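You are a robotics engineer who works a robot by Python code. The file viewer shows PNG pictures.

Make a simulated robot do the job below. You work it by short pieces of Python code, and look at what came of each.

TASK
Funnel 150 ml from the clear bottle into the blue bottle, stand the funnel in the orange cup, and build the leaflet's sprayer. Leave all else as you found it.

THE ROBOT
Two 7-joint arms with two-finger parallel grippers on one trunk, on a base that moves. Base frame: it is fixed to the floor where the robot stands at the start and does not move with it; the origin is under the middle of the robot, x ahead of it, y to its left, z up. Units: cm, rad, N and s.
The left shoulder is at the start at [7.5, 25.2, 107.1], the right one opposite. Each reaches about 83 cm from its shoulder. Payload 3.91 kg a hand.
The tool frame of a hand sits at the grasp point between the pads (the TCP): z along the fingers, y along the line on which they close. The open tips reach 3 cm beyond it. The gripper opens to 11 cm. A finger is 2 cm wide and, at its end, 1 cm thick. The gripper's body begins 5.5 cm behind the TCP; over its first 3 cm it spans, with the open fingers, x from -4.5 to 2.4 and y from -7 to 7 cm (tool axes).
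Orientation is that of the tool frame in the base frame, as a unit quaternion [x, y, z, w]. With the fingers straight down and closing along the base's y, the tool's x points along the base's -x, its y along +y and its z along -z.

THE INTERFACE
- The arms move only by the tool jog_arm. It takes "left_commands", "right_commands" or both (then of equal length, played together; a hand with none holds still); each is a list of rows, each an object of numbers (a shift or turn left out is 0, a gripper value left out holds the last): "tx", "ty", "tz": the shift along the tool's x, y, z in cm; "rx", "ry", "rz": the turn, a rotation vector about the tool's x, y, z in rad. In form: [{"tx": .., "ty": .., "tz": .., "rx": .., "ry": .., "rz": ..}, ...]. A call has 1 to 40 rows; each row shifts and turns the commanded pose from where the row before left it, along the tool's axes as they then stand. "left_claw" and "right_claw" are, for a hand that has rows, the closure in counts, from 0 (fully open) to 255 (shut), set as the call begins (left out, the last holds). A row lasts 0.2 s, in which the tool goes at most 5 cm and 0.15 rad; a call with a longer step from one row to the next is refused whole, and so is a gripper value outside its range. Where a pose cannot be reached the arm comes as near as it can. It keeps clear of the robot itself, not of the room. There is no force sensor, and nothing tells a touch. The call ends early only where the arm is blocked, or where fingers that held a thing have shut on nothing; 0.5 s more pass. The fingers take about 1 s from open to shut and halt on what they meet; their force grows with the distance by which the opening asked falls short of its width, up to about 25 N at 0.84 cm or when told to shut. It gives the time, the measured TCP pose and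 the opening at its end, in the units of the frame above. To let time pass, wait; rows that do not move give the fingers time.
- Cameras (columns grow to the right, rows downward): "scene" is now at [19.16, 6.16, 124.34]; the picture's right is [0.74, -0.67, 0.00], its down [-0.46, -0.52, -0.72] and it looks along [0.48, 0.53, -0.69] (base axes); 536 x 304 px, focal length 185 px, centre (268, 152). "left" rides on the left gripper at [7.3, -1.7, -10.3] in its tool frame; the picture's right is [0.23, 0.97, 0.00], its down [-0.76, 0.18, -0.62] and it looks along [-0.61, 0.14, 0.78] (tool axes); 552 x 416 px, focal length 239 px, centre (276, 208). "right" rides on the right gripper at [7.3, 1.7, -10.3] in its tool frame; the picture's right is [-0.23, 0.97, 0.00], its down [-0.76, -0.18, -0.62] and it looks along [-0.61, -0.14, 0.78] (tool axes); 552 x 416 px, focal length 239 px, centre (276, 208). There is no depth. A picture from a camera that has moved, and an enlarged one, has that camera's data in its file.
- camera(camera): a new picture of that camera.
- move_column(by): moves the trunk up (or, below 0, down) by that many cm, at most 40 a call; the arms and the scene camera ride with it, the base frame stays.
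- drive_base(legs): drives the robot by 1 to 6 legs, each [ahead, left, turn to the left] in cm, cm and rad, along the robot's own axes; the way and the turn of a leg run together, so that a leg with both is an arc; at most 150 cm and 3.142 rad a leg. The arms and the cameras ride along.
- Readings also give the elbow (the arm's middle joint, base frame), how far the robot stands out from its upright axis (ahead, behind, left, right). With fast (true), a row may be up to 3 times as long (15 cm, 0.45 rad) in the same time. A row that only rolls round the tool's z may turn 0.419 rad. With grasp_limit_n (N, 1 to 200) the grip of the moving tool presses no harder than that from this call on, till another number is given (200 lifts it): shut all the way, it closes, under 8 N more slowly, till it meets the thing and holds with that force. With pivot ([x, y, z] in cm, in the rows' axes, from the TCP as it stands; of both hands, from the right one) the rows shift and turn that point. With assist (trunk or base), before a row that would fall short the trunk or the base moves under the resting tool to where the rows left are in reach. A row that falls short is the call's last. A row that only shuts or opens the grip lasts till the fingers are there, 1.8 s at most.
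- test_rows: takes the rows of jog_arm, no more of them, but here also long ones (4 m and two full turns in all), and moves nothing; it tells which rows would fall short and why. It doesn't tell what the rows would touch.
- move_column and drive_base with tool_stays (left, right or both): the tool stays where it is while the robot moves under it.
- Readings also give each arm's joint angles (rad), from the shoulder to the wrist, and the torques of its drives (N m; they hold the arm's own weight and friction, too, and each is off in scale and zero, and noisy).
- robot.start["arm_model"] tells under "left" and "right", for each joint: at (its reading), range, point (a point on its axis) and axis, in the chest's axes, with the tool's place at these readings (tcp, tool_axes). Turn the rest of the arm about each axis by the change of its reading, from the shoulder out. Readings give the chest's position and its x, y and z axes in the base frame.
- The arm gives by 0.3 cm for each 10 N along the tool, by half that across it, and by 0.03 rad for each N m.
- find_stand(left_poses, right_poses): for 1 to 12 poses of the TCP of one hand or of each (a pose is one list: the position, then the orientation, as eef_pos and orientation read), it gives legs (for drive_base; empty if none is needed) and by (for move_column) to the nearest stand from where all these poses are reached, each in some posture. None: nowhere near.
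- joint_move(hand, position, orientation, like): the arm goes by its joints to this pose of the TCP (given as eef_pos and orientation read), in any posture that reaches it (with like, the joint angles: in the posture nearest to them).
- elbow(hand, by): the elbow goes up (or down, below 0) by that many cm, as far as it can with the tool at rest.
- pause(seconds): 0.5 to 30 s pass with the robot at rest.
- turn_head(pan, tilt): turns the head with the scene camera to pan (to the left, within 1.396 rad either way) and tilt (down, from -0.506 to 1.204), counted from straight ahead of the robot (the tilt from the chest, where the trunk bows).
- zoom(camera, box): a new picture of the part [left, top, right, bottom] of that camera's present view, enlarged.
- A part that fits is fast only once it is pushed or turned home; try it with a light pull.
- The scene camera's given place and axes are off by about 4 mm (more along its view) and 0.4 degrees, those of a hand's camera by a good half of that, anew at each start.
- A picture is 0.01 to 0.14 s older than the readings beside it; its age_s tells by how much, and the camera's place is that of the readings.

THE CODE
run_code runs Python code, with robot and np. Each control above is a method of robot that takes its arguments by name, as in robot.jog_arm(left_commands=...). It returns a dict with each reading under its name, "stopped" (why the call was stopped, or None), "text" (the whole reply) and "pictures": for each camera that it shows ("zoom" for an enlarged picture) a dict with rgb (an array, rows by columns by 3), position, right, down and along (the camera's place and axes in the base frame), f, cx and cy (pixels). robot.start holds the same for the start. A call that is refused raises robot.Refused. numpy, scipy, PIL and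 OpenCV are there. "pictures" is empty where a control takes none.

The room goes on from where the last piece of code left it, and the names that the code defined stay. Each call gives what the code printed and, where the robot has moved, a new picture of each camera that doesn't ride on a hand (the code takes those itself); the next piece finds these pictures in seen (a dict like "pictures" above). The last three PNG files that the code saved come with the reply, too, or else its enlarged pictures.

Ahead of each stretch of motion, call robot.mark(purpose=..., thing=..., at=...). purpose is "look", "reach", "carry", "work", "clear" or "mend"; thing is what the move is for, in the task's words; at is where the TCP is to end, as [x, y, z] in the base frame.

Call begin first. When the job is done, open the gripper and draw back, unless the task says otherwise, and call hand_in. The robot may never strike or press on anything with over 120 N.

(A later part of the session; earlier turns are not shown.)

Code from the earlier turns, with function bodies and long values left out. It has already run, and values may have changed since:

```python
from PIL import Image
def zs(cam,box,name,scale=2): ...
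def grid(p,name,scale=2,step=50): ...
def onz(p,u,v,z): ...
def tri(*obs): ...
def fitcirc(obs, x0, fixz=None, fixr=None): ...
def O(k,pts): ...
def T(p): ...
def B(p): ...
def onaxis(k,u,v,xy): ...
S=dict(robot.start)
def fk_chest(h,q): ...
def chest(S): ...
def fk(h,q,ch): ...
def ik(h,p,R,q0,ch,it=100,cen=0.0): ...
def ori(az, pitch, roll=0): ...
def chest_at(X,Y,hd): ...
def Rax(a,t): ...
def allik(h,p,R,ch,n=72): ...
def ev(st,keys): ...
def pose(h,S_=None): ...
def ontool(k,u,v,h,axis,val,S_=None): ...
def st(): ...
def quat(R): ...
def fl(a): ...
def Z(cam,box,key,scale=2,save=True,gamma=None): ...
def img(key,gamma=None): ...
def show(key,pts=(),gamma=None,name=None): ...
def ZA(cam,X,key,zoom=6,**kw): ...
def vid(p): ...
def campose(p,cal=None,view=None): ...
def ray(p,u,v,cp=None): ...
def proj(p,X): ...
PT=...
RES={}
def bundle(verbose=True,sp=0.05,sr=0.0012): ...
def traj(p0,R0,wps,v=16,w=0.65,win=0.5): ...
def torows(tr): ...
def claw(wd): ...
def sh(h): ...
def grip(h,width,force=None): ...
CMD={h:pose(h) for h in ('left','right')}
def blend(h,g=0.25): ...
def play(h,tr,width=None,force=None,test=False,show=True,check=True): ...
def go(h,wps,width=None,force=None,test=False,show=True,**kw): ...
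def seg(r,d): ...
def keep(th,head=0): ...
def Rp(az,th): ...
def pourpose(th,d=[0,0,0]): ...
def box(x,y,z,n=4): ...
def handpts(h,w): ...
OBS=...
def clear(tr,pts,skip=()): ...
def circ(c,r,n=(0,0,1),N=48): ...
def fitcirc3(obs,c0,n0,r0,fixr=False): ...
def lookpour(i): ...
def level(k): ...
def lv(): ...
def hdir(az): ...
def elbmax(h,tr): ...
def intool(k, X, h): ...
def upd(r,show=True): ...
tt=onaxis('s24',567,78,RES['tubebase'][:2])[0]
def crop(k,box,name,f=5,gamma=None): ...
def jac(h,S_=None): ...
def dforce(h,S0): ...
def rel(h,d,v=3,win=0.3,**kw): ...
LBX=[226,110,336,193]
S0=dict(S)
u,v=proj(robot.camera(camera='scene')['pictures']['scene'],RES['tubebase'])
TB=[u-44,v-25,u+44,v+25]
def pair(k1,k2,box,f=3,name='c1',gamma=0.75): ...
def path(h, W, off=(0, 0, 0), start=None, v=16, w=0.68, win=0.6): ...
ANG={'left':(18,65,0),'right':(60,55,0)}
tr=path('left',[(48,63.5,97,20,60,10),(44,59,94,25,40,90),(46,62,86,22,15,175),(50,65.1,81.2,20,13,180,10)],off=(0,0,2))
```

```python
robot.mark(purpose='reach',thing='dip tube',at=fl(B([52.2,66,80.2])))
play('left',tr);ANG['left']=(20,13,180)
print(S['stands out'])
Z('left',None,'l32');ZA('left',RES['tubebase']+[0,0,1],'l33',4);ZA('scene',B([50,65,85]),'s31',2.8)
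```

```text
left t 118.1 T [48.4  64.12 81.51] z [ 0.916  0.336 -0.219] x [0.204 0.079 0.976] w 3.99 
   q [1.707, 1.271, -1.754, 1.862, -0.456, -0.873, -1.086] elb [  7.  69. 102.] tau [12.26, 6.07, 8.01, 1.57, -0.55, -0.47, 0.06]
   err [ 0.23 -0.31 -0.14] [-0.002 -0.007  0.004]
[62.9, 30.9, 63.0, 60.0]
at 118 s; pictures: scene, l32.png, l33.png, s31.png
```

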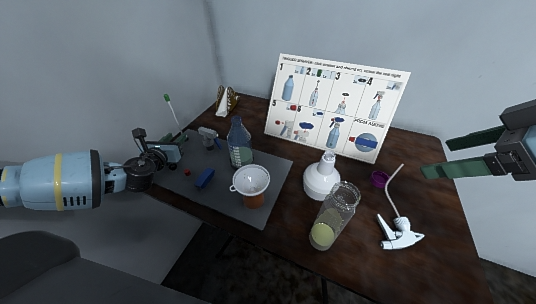

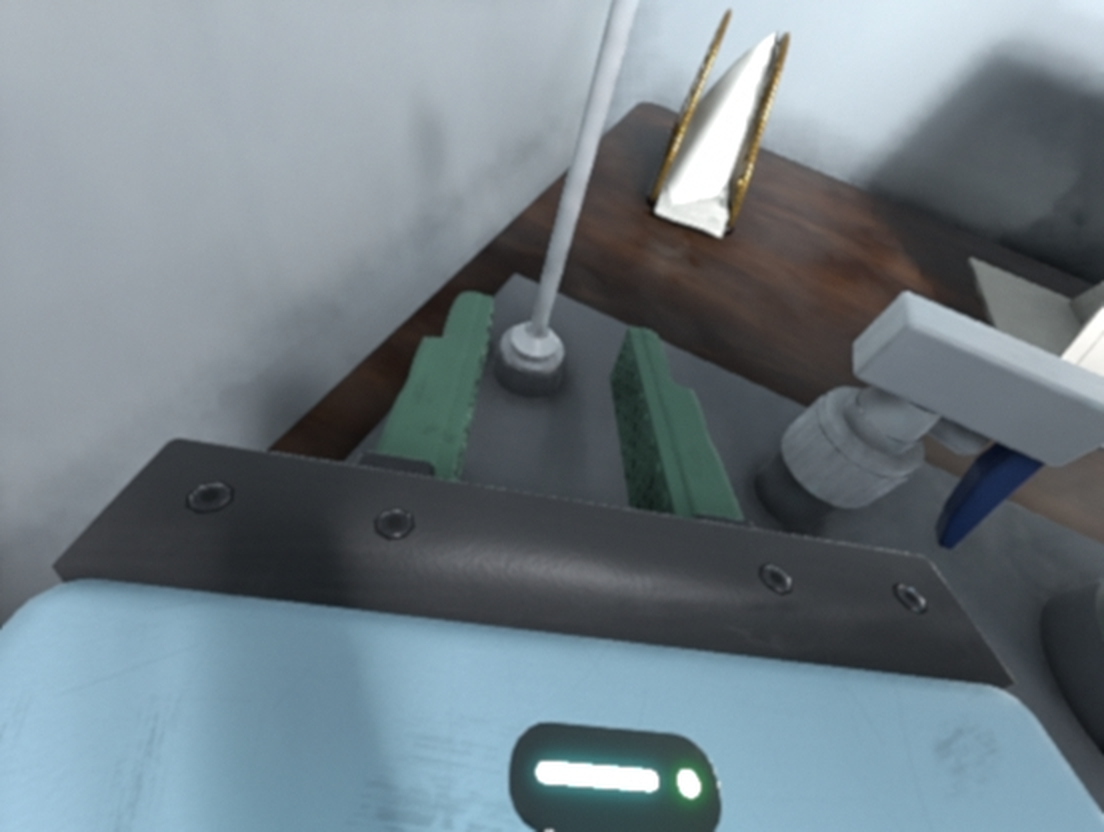

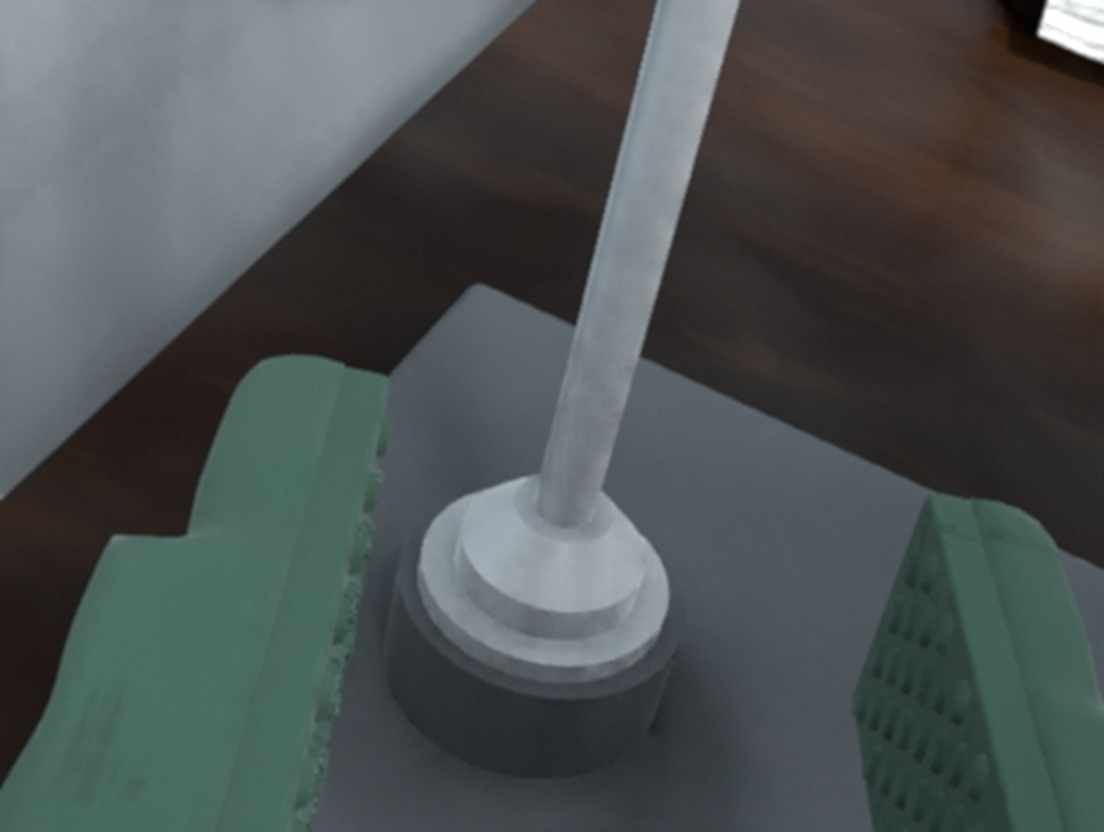

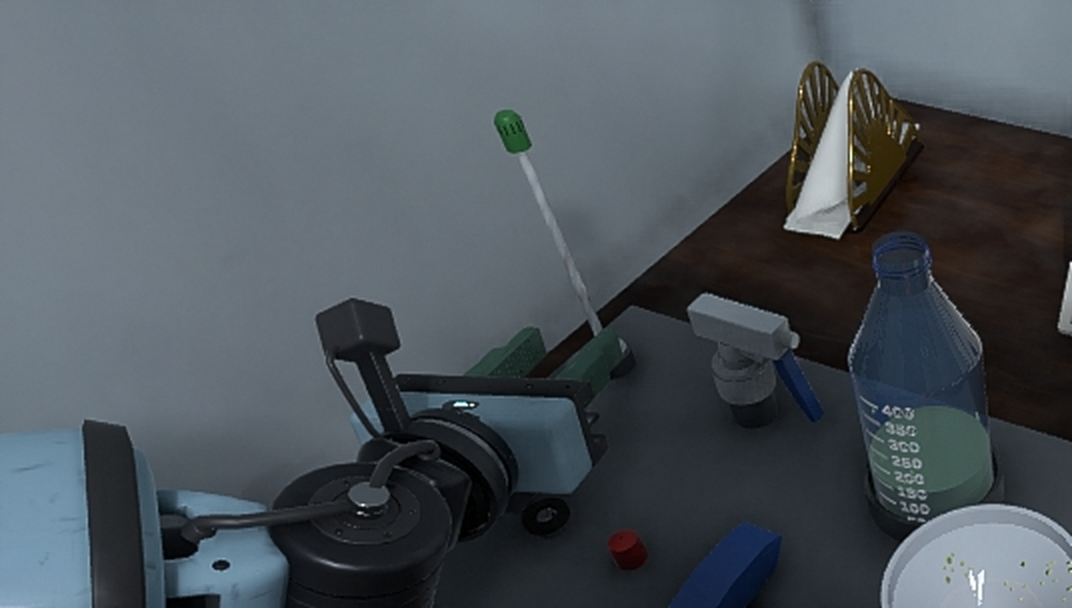

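```python
ZA('left',B([54.2,54,81.5]),'l34',2.8)
PT['tubebase']+=[('l33',569,505),('l29',595,20),('s29',551,303)];PT['matFL']+=[('l33',477,281),('s29',613,228)];PT['napk']+=[('l32',722,238),('l29',390,211)]
bundle(False,sp=0.07,sr=0.003)
for n in ['gpeg','nozzle','tubebase','matFL','bluetop']: print(n,T(RES[n][:3]))
tb=intool('l33',RES['tubebase'],'left');print(tb)
p,R=pose('left')
print('top',onaxis('s31',505,115,RES['tubebase'][:2]),onaxis('l32',625,0,RES['tubebase'][:2]))
for n,pts in dict(flange=[(419,560),(440,618),(490,653),(560,667),(630,651),(668,595),(440,510)],plug=[(462,525),(490,588),(565,613),(630,593),(644,560)],holder=[(386,660),(440,745),(540,777),(620,757)]).items():
    best=min([(np.linalg.norm(fitcirc(O('l33',pts),np.r_[RES['tubebase'][:2],z,1.2],fixz=z)[0][:2]-RES['tubebase'][:2]),z) for z in np.arange(75.5,78.2,0.05)])
    print(n,fitcirc(O('l33',pts),np.r_[RES['tubebase'][:2],best[1],1.2],fixz=best[1]),best[0])
```

```text
cost 62.00393683886162 n 423
scene [ 0.535 -0.193 -0.524] [-0.065 -0.389 -0.43 ]
left [0.144 0.035 0.256] [ 0.008 -0.269 -0.057]
right [-0.136  0.072  0.233] [0.153 0.052 0.068]
outl [('funnel', 'l7', 2.5), ('cleartop', 's11', 3.5)] [ 2.3  0.3  0.9  1.8  0.   0.7 -0.6  0.2  0.3 -0.8  0.9  0.3 -0.1 -0.3
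  0.1 -0.2 -0.4  0.2 -0.1  0.4  0.  -0.5  0.1 -0.  -0.7  0.4 -0.2  0.3
  0.4 -0.3  0.1  0.7 -0.3 -0.1 -1.1  0.7 -0.  -0.5 -0.1  0.6  0.5  0.2
 -0.4 -0.3  0.1 -0.3  0.8  0.3  0.3 -0.  -0.2]
gpeg [41.033 60.012 77.21 ]
nozzle [41.052 54.049 78.005]
tubebase [53.953 66.512 78.445]
matFL [59.845 69.982 76.001]
bluetop [52.688 40.116 94.464]
[-1.707 -0.131  6.516]
top (array([38.88, 76.31, 95.18]), 0.02) (array([38.89, 76.33, 88.62]), 0.03)
flange (array([38.89, 76.36, 77.45,  1.3 ]), array([-0.02,  0.02,  0.02, -0.01, -0.02,  0.01,  0.01])) 0.06300685145625501
plug (array([38.89, 76.34, 77.85,  0.94]), array([-0.01,  0.01, -0.01, -0.  ,  0.01])) 0.04354337128313444
holder (array([38.92, 76.31, 76.  ,  1.48]), array([-0.,  0., -0.,  0.])) 0.021515539479823778
at 118 s; pictures: l34.png
```

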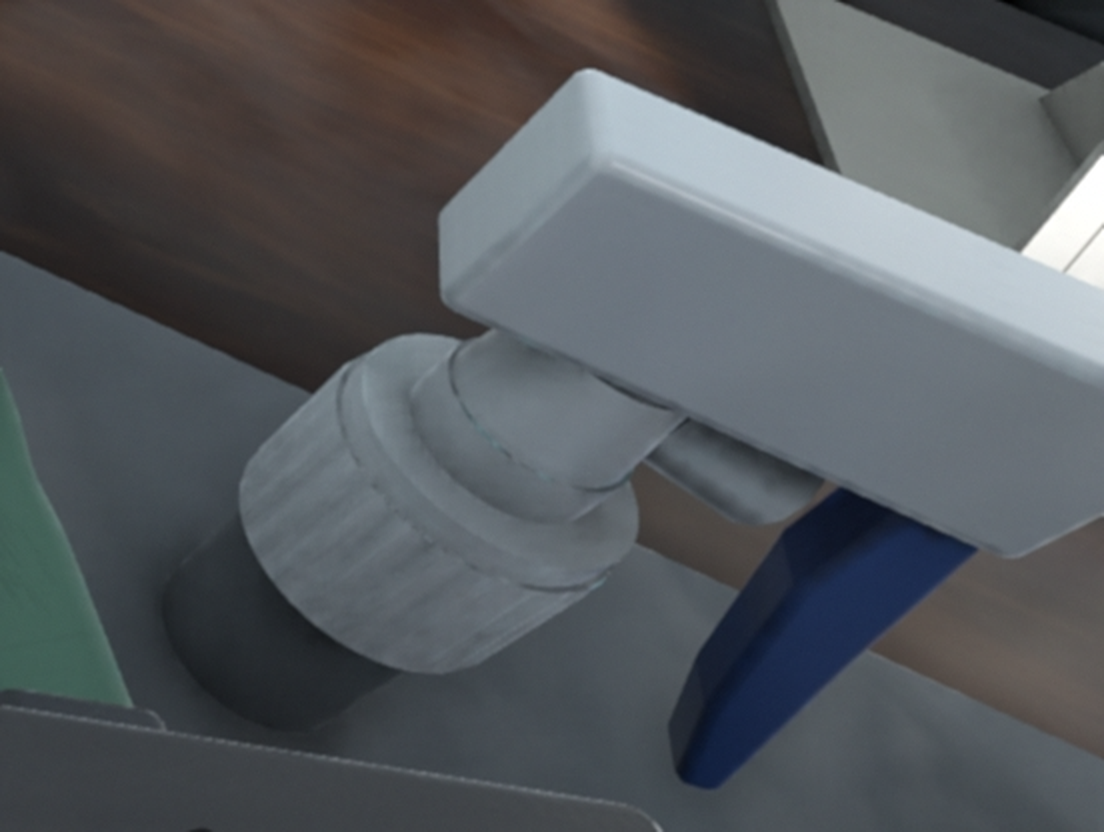

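```python
blend('left',0.7)
pc,Rc=CMD['left'];g=T(pc+Rc@tb)+[0,0,1.45];print(g)
tr=path('left',[(*g,20,13,180,5)],off=(0,0,2));clear(tr,handpts('left',4))
play('left',tr)
grip('left',0,200)
Z('left',None,'l35');ZA('scene',B([50,65,85]),'s32',2.8)
p,R=CMD['left'];upT=R.T@[0,0,1.];stT=np.array([0,0,2])+upT*(95.2-78.445-1.45)
tubepts=np.array([np.array([0,0,2])+upT*s for s in np.linspace(-3.8,15.3,12)])
W=[(g[0],g[1],g[2]+4,20,13,180,7),(51,56,97,12,10,170),(51,48,107,3,0,85),(52.3,41.5,113,-5,-11,10),(52.69,40.12,112.6,-5,-13,0),(52.69,40.12,111,-5,-13,0,5)]
tr=path('left',W,off=(0,0,2));clear(tr,handpts('left',0.6),skip=['tube']);clear(tr,tubepts,skip=['tube']);play('left',tr,test=True)
```

```text
[53.901 66.387 79.897]
9 {'table': (1.5, 8), 'wall': (7.3, 8), 'head': (2.2, 8), 'tube': (1.1, 7), 'gasket': (1.0, 7), 'nozzle': (3.0, 4), 'shroud': (4.2, 2)}
left t 120.0 T [51.99 65.89 80.61] z [ 0.915  0.331 -0.232] x [0.219 0.077 0.973] w 3.99 
   q [1.747, 1.178, -1.778, 1.688, -0.445, -0.782, -1.052] elb [ 10.  68. 101.] tau [14.54, 5.38, 8.22, 0.68, -0.42, -0.43, 0.02]
   err [-0.08  0.17  0.26] [-0.001  0.007 -0.003]
left t 120.8 T [51.99 65.9  80.62] z [ 0.915  0.331 -0.229] x [0.216 0.077 0.973] w 0.47 
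   q [1.747, 1.178, -1.778, 1.688, -0.445, -0.782, -1.052] elb [ 10.  68. 101.] tau [13.9, 5.21, 8.14, 0.83, -0.49, -0.45, 0.06]
36 {'table': (1.5, 0), 'wall': (7.3, 0), 'blue': (9.0, 35), 'funnel': (11.8, 35), 'head': (2.2, 0), 'gasket': (1.0, 0), 'nozzle': (3.4, 0), 'shroud': (5.2, 0)}
36 {'table': (0.3, 0), 'wall': (11.6, 0), 'blue': (1.3, 35), 'head': (4.4, 7)}
35 rows: every row is in reach
at 121 s; pictures: scene, l35.png, s32.png
```

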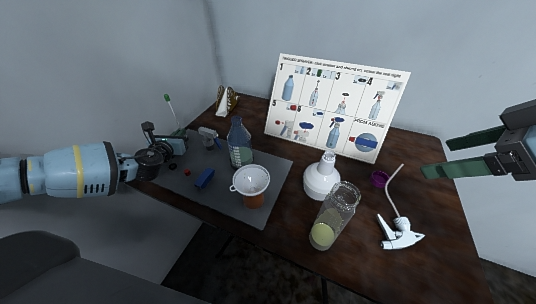

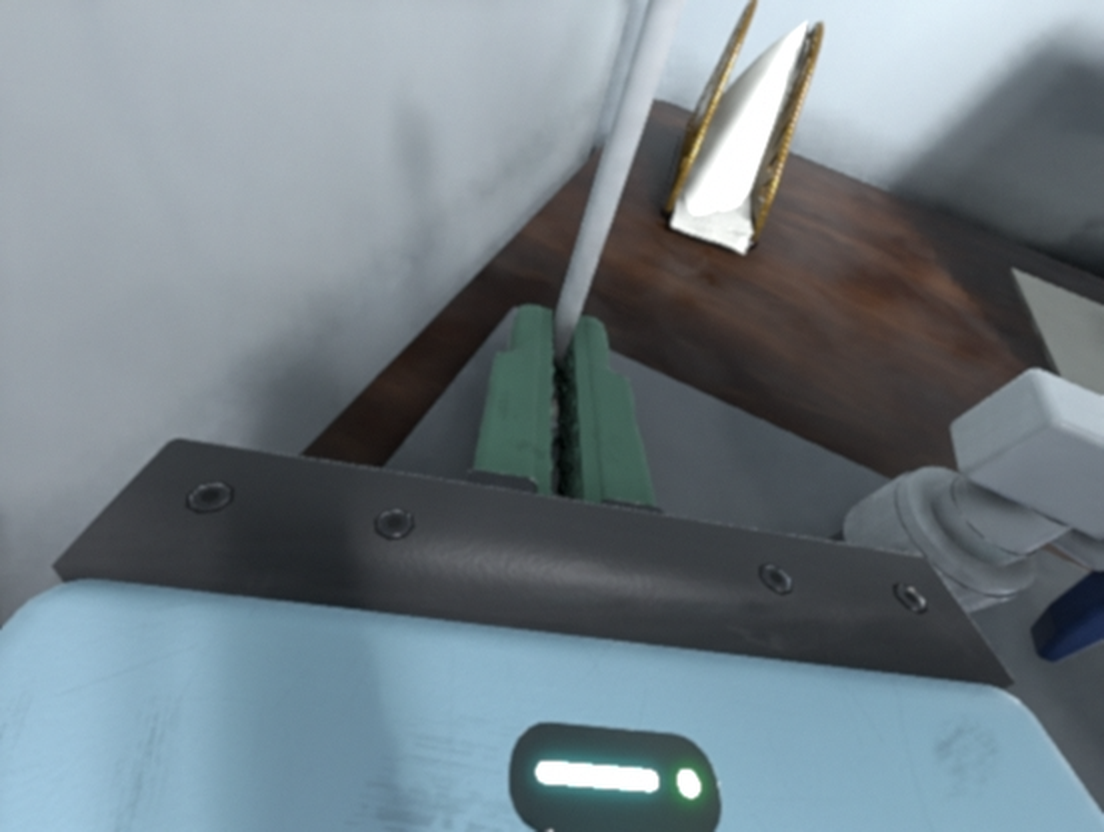

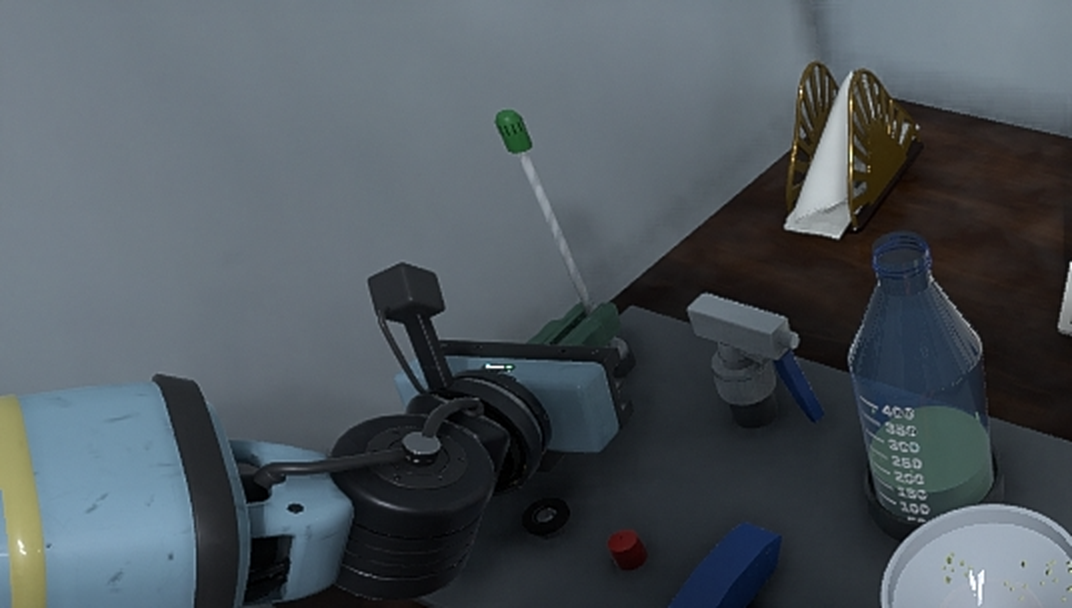

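```python
robot.mark(purpose='carry',thing='dip tube',at=fl(B([50.7,40.3,95.8])))
play('left',tr);ANG['left']=(-5,-13,0)
bt=RES['bluetop'][:3].copy()
ZA('scene',bt+[0,0,2],'s33',6);ZA('right',bt+[0,0,2],'r7',6);Z('left',None,'l36')
```

```text
left t 128.2 T [ 50.9   40.31 110.62] z [ 0.97  -0.09   0.224] x [ 0.224 -0.016 -0.975] w 0.47 
   q [1.569, 0.991, -0.962, 2.267, -0.208, -0.89, 1.379] elb [14. 66. 98.] tau [14.7, 5.14, 8.29, 1.88, -0.57, 0.2, 0.03]
   err [0.15 0.02 0.07] [ 0.005  0.    -0.004]
at 128 s; pictures: scene, s33.png, r7.png, l36.png
```

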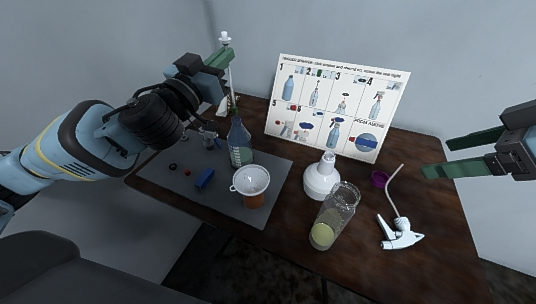

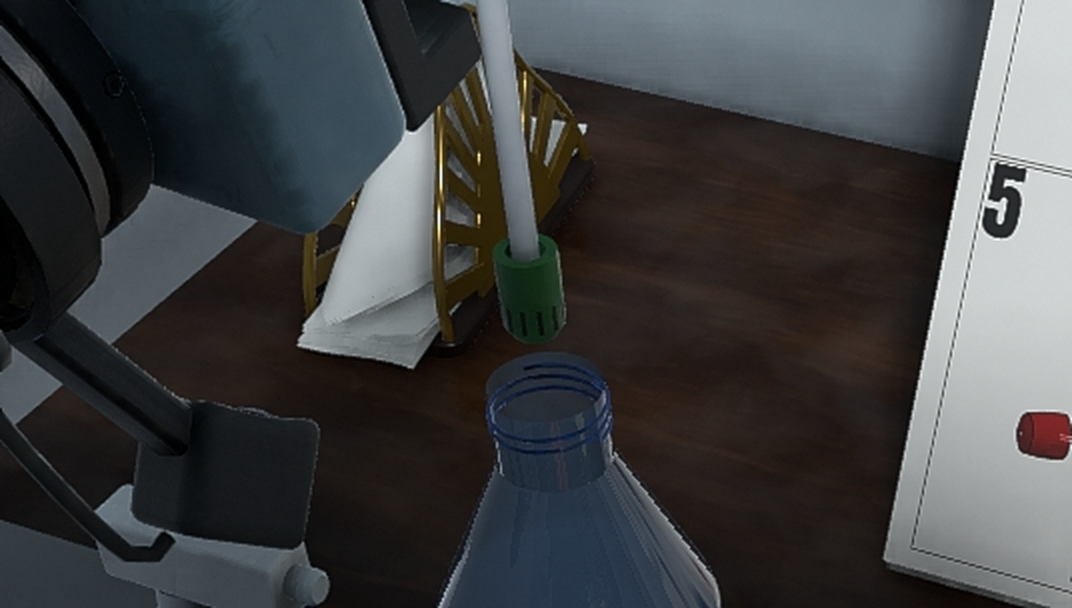

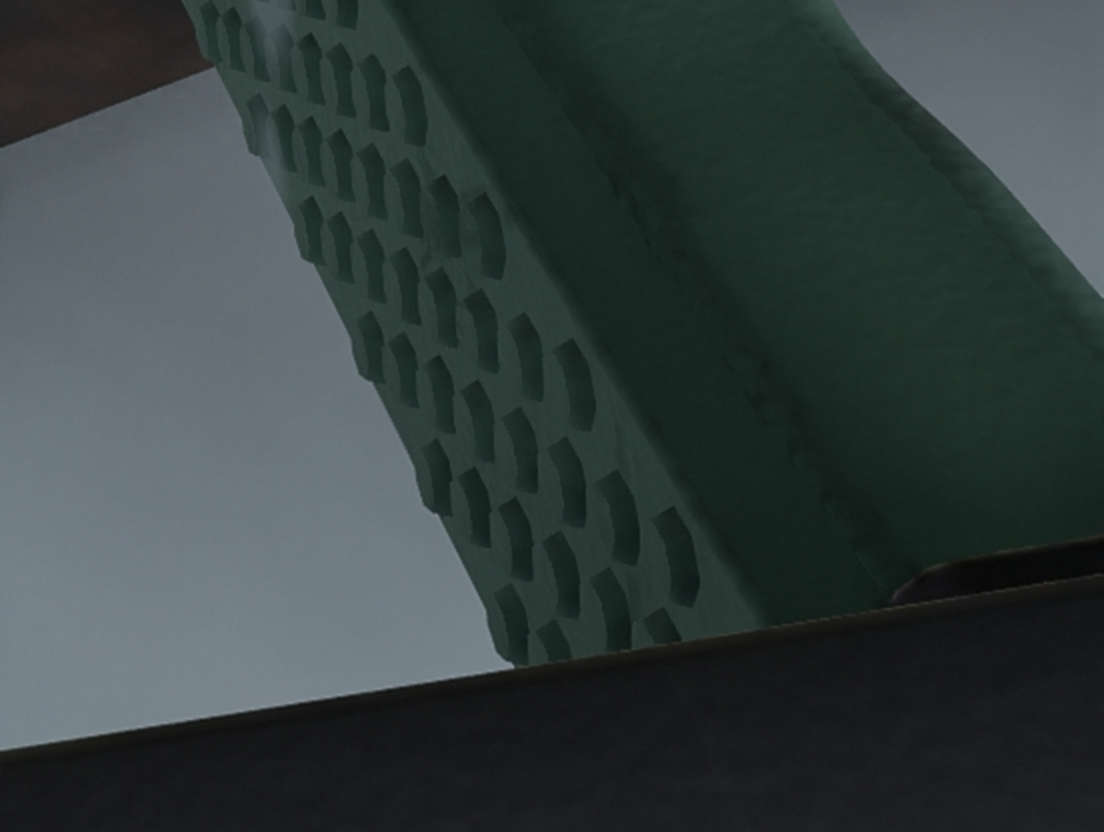

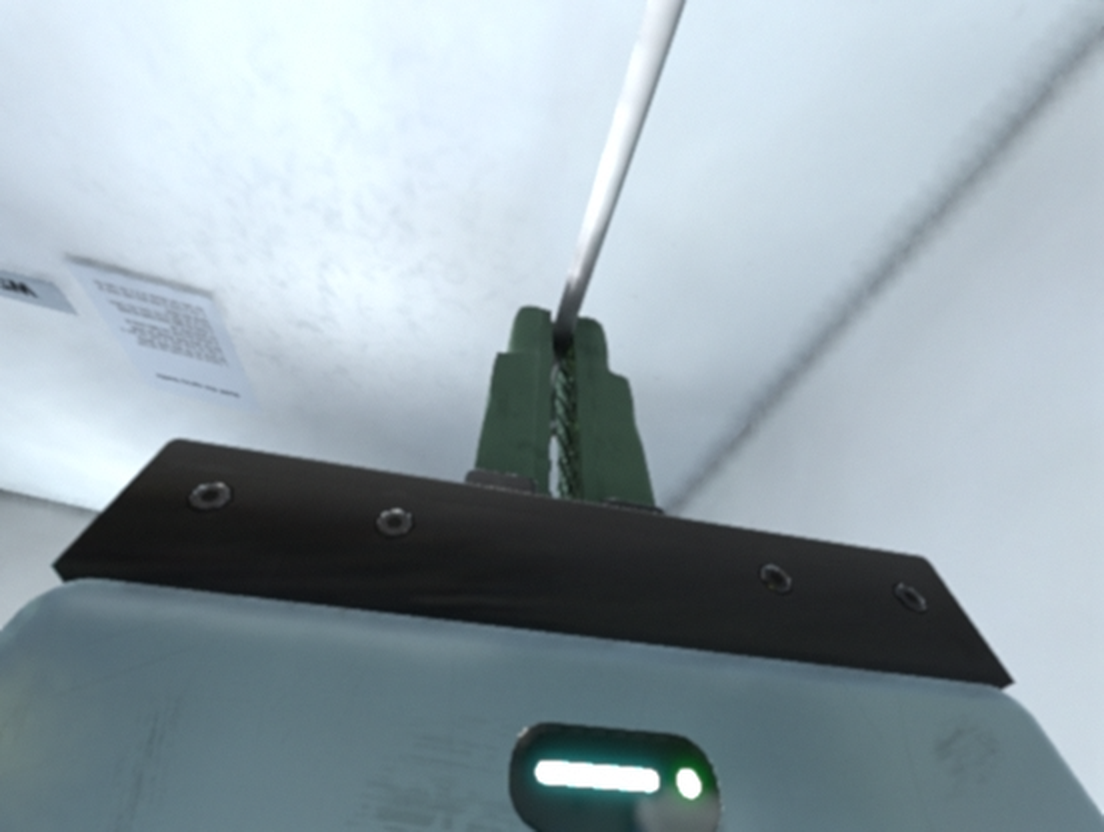

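```python
print(T(onz('s33',526,251,97.9)),T(onz('s33',546,387,bt[2])))
o,d1=ray('l36',667,0);_,d2=ray('l36',568,318);n=np.cross(d1,d2)
o2,d=ray('s33',526,251);print(T(o2+d*((o-o2)@n)/(d@n)))
ZA('scene',B([52.7,40.1,112]),'s34',5)
```

```text
[52.893 40.275 97.9  ] [52.674 40.128 94.464]
[52.763 40.183 97.998]
at 128 s; pictures: s34.png
```

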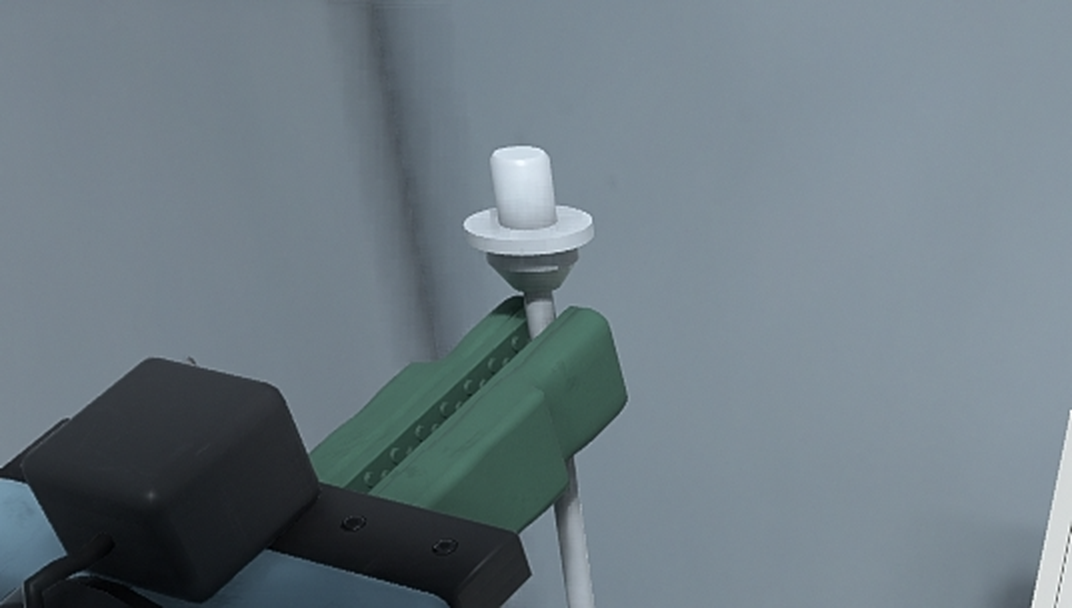

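```python
OBS['tube']=[(54.0,66.5,1.5,77.3)]
tr=path('left',[(52.58,40.05,107,-5,-13,0,6),(52.58,40.05,98,-6,-13,0,10),(52.58,40.05,96.15,-6,-13,0,4)],off=(0,0,2));clear(tr,handpts('left',0.6))
play('left',tr);ANG['left']=(-6,-13,0)
ZA('scene',bt+[0,0,1],'s35',6);Z('left',None,'l37');ZA('left',bt,'l38',3.5)
```

```text
15 {'table': (7.7, 14), 'blue': (0.3, 14), 'funnel': (2.5, 14), 'cup': (4.2, 14), 'head': (9.5, 14), 'shroud': (5.3, 14)}
left t 131.3 T [50.66 40.28 95.76] z [ 0.971 -0.108  0.215] x [ 0.214 -0.02  -0.977] w 0.47 
   q [1.182, 0.948, -0.979, 2.142, -0.782, -0.759, 1.693] elb [10. 64. 91.] tau [12.79, 6.21, 7.83, 4.04, -0.55, -0.06, 0.06]
   err [0.02 0.03 0.06] [ 0.004  0.009 -0.005]
at 131 s; pictures: scene, s35.png, l37.png, l38.png
```

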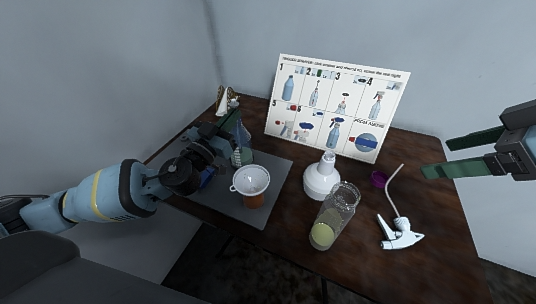

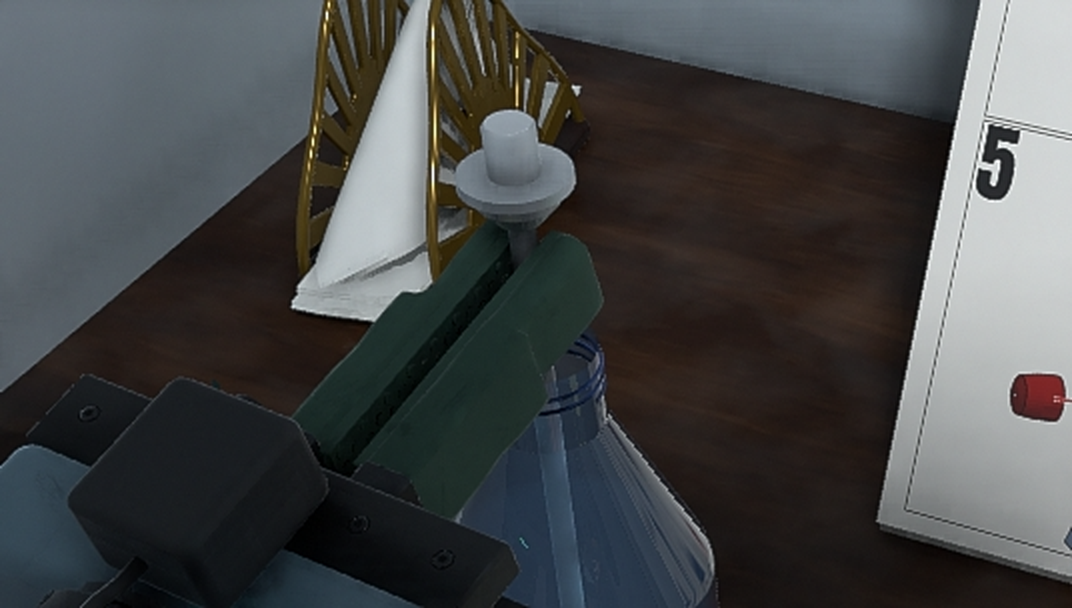

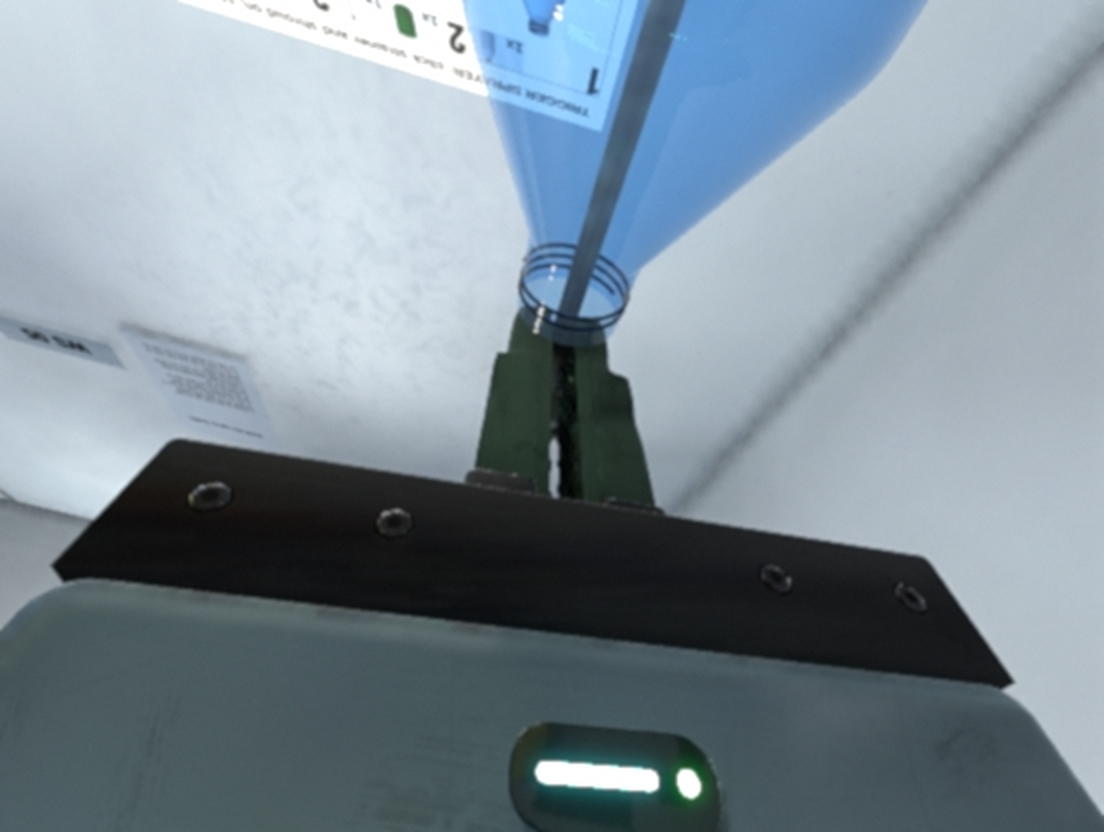

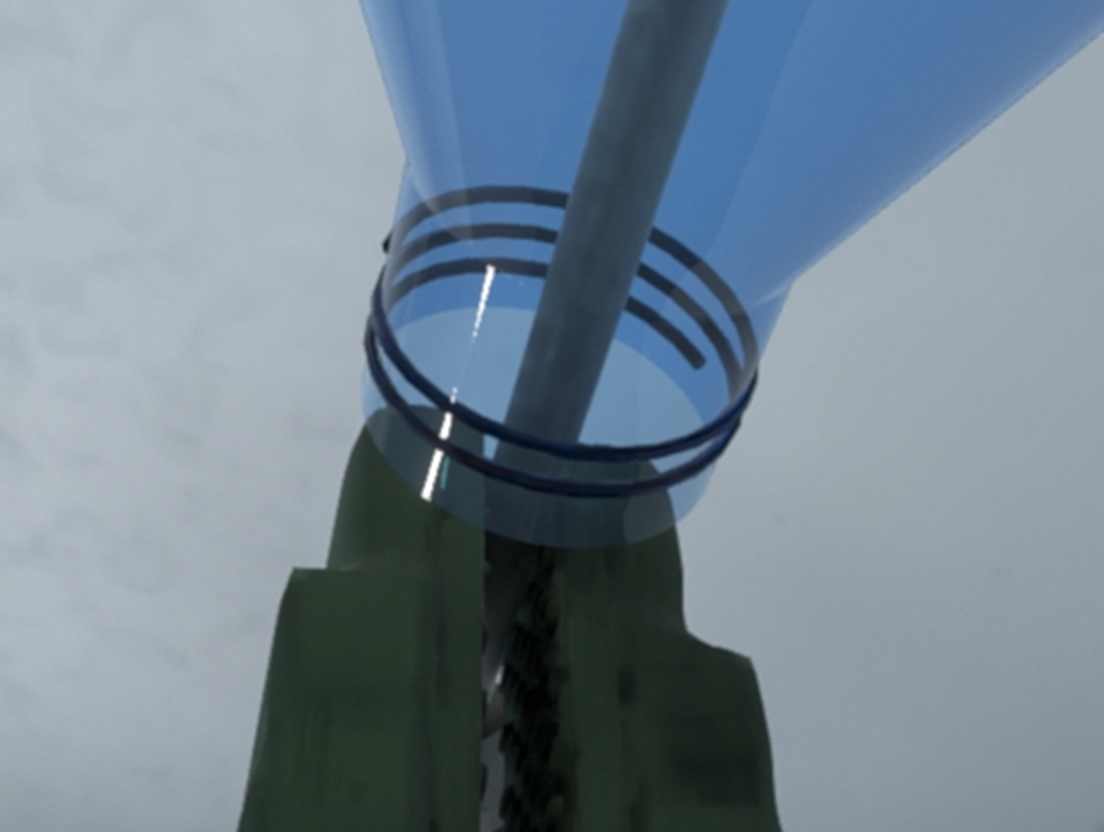

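```python
robot.mark(purpose='clear',thing='dip tube',at=fl(CMD['left'][0]))
grip('left',5)
ZA('scene',bt+[0,0,1],'s36',6);ZA('scene',bt+[0,0,-8],'s37',3.5);ZA('left',bt,'l39',3.5)
```

```text
left t 132.1 T [50.66 40.29 95.76] z [ 0.971 -0.108  0.215] x [ 0.214 -0.02  -0.977] w 5.02 
   q [1.182, 0.948, -0.977, 2.142, -0.782, -0.759, 1.693] elb [10. 64. 91.] tau [12.89, 6.64, 7.69, 4.06, -0.54, -0.09, 0.07]
at 132 s; pictures: scene, s36.png, s37.png, l39.png
```

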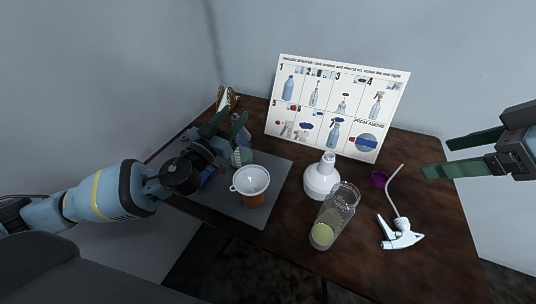

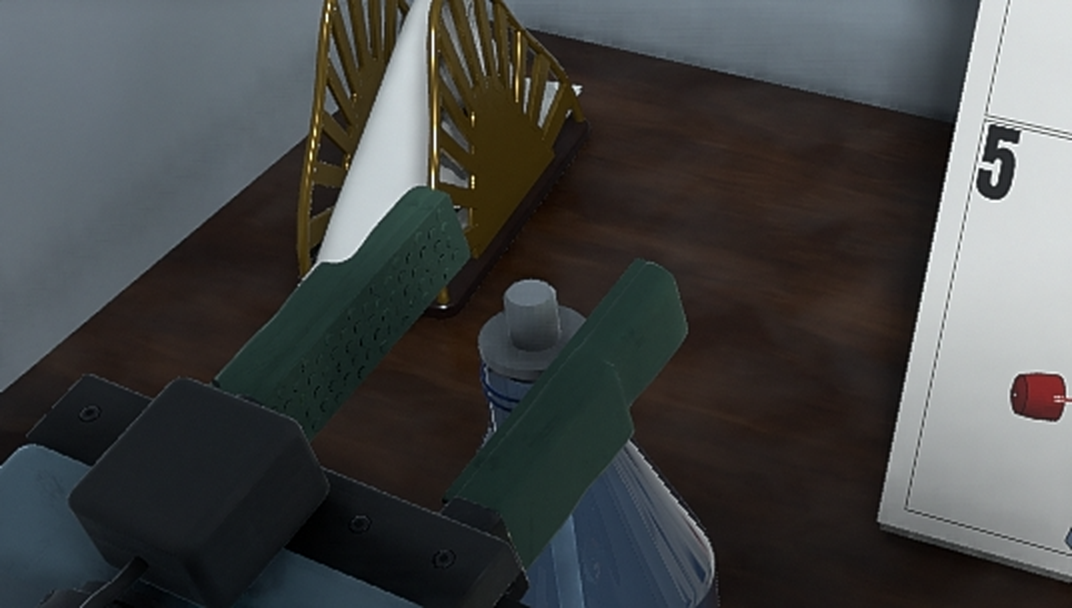

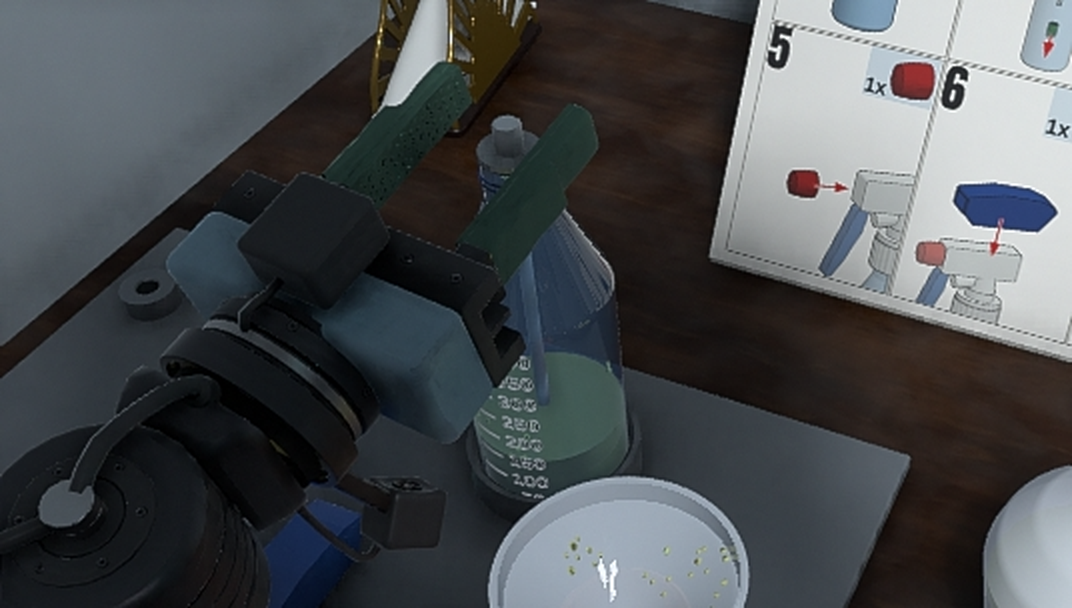

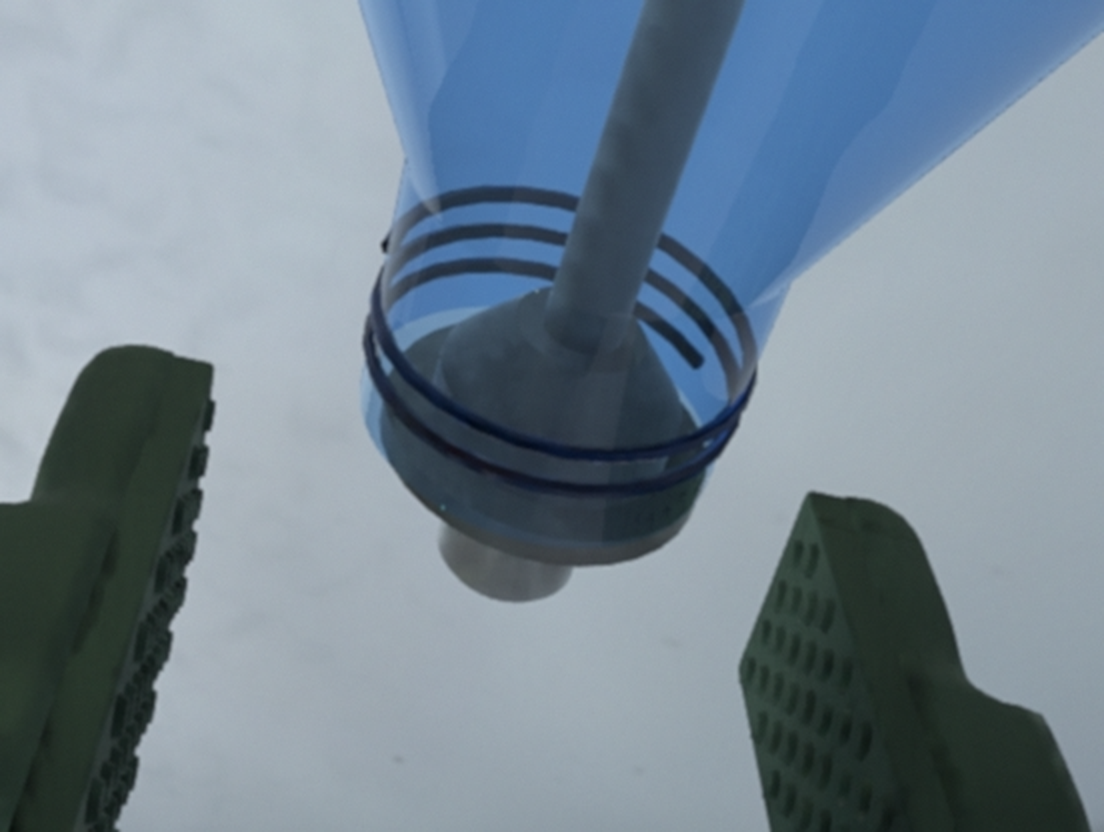

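```python
def fitz(k,pts,xy,z0,z1,r0=1.2):
    best=min([(np.linalg.norm(fitcirc(O(k,pts),np.r_[xy,z,r0],fixz=z)[0][:2]-xy),z) for z in np.arange(z0,z1,0.03)])
    c,e=fitcirc(O(k,pts),np.r_[xy,best[1],r0],fixz=best[1]);return T(c[:3]),c[3],round(best[0],3),np.abs(e).max()
gp=RES['gpeg']
print(T(gp))
print('top',fitz('l24',[(255,260),(300,125),(430,83),(600,137),(760,310),(811,480),(740,597),(630,621),(420,538),(290,380)],gp[:2],76.3,77.6))
print('bot',fitz('l24',[(370,52),(460,34),(600,77),(740,190),(810,315),(828,400)],gp[:2],76.0,77.6))
print('hole',fitz('l24',[(385,300),(480,229),(620,290),(676,405),(590,490),(440,435)],gp[:2],76.0,77.6,0.6))
W=[(46,41.5,98.5,-5,0,0,10),(43,50,93,5,45,0),(41.05,60.1,84,12,80,0),(41.05,60.1,79.8,12,80,0,8)]
tr=path('left',W,off=(0,0,3));clear(tr,handpts('left',5));elbmax('left',tr)
robot.mark(purpose='reach',thing='gasket',at=fl(B([40.5,60,79.6])))
play('left',tr);ANG['left']=(12,80,0)
ZA('left',gp,'l40',6);Z('left',None,'l41');ZA('scene',B([45,52,82]),'s38',3)
```

```text
[41.033 60.012 77.21 ]
top (array([41.042, 60.013, 77.2  ]), np.float64(1.3), np.float64(0.009), np.float64(0.03))
bot (array([41.022, 60.017, 76.84 ]), np.float64(1.31), np.float64(0.012), np.float64(0.01))
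hole (array([41.053, 59.97 , 77.14 ]), np.float64(0.67), np.float64(0.047), np.float64(0.04))
22 {'table': (3.8, 21), 'wall': (10.9, 21), 'blue': (1.1, 0), 'funnel': (2.5, 0), 'cup': (4.2, 0), 'head': (7.8, 16), 'tube': (11.8, 21), 'gasket': (2.7, 21), 'nozzle': (2.1, 21), 'shroud': (5.3, 0)}
max elbow Y [66, 67, 69, 70, 70, 69, 69, 69, 69]
left t 137.1 T [40.6  60.01 82.94] z [ 0.17   0.037 -0.985] x [-0.965 -0.198 -0.174] w 5.02 
   q [1.571, 1.227, -1.065, 1.827, 1.293, -1.457, 0.611] elb [  8.  68. 101.] tau [13.16, 7.79, 8.54, 1.36, 0.02, 0.26, 0.03]
   err [0.06 0.02 0.19] [ 0.002  0.001 -0.007]
at 137 s; pictures: scene, l40.png, l41.png, s38.png
```

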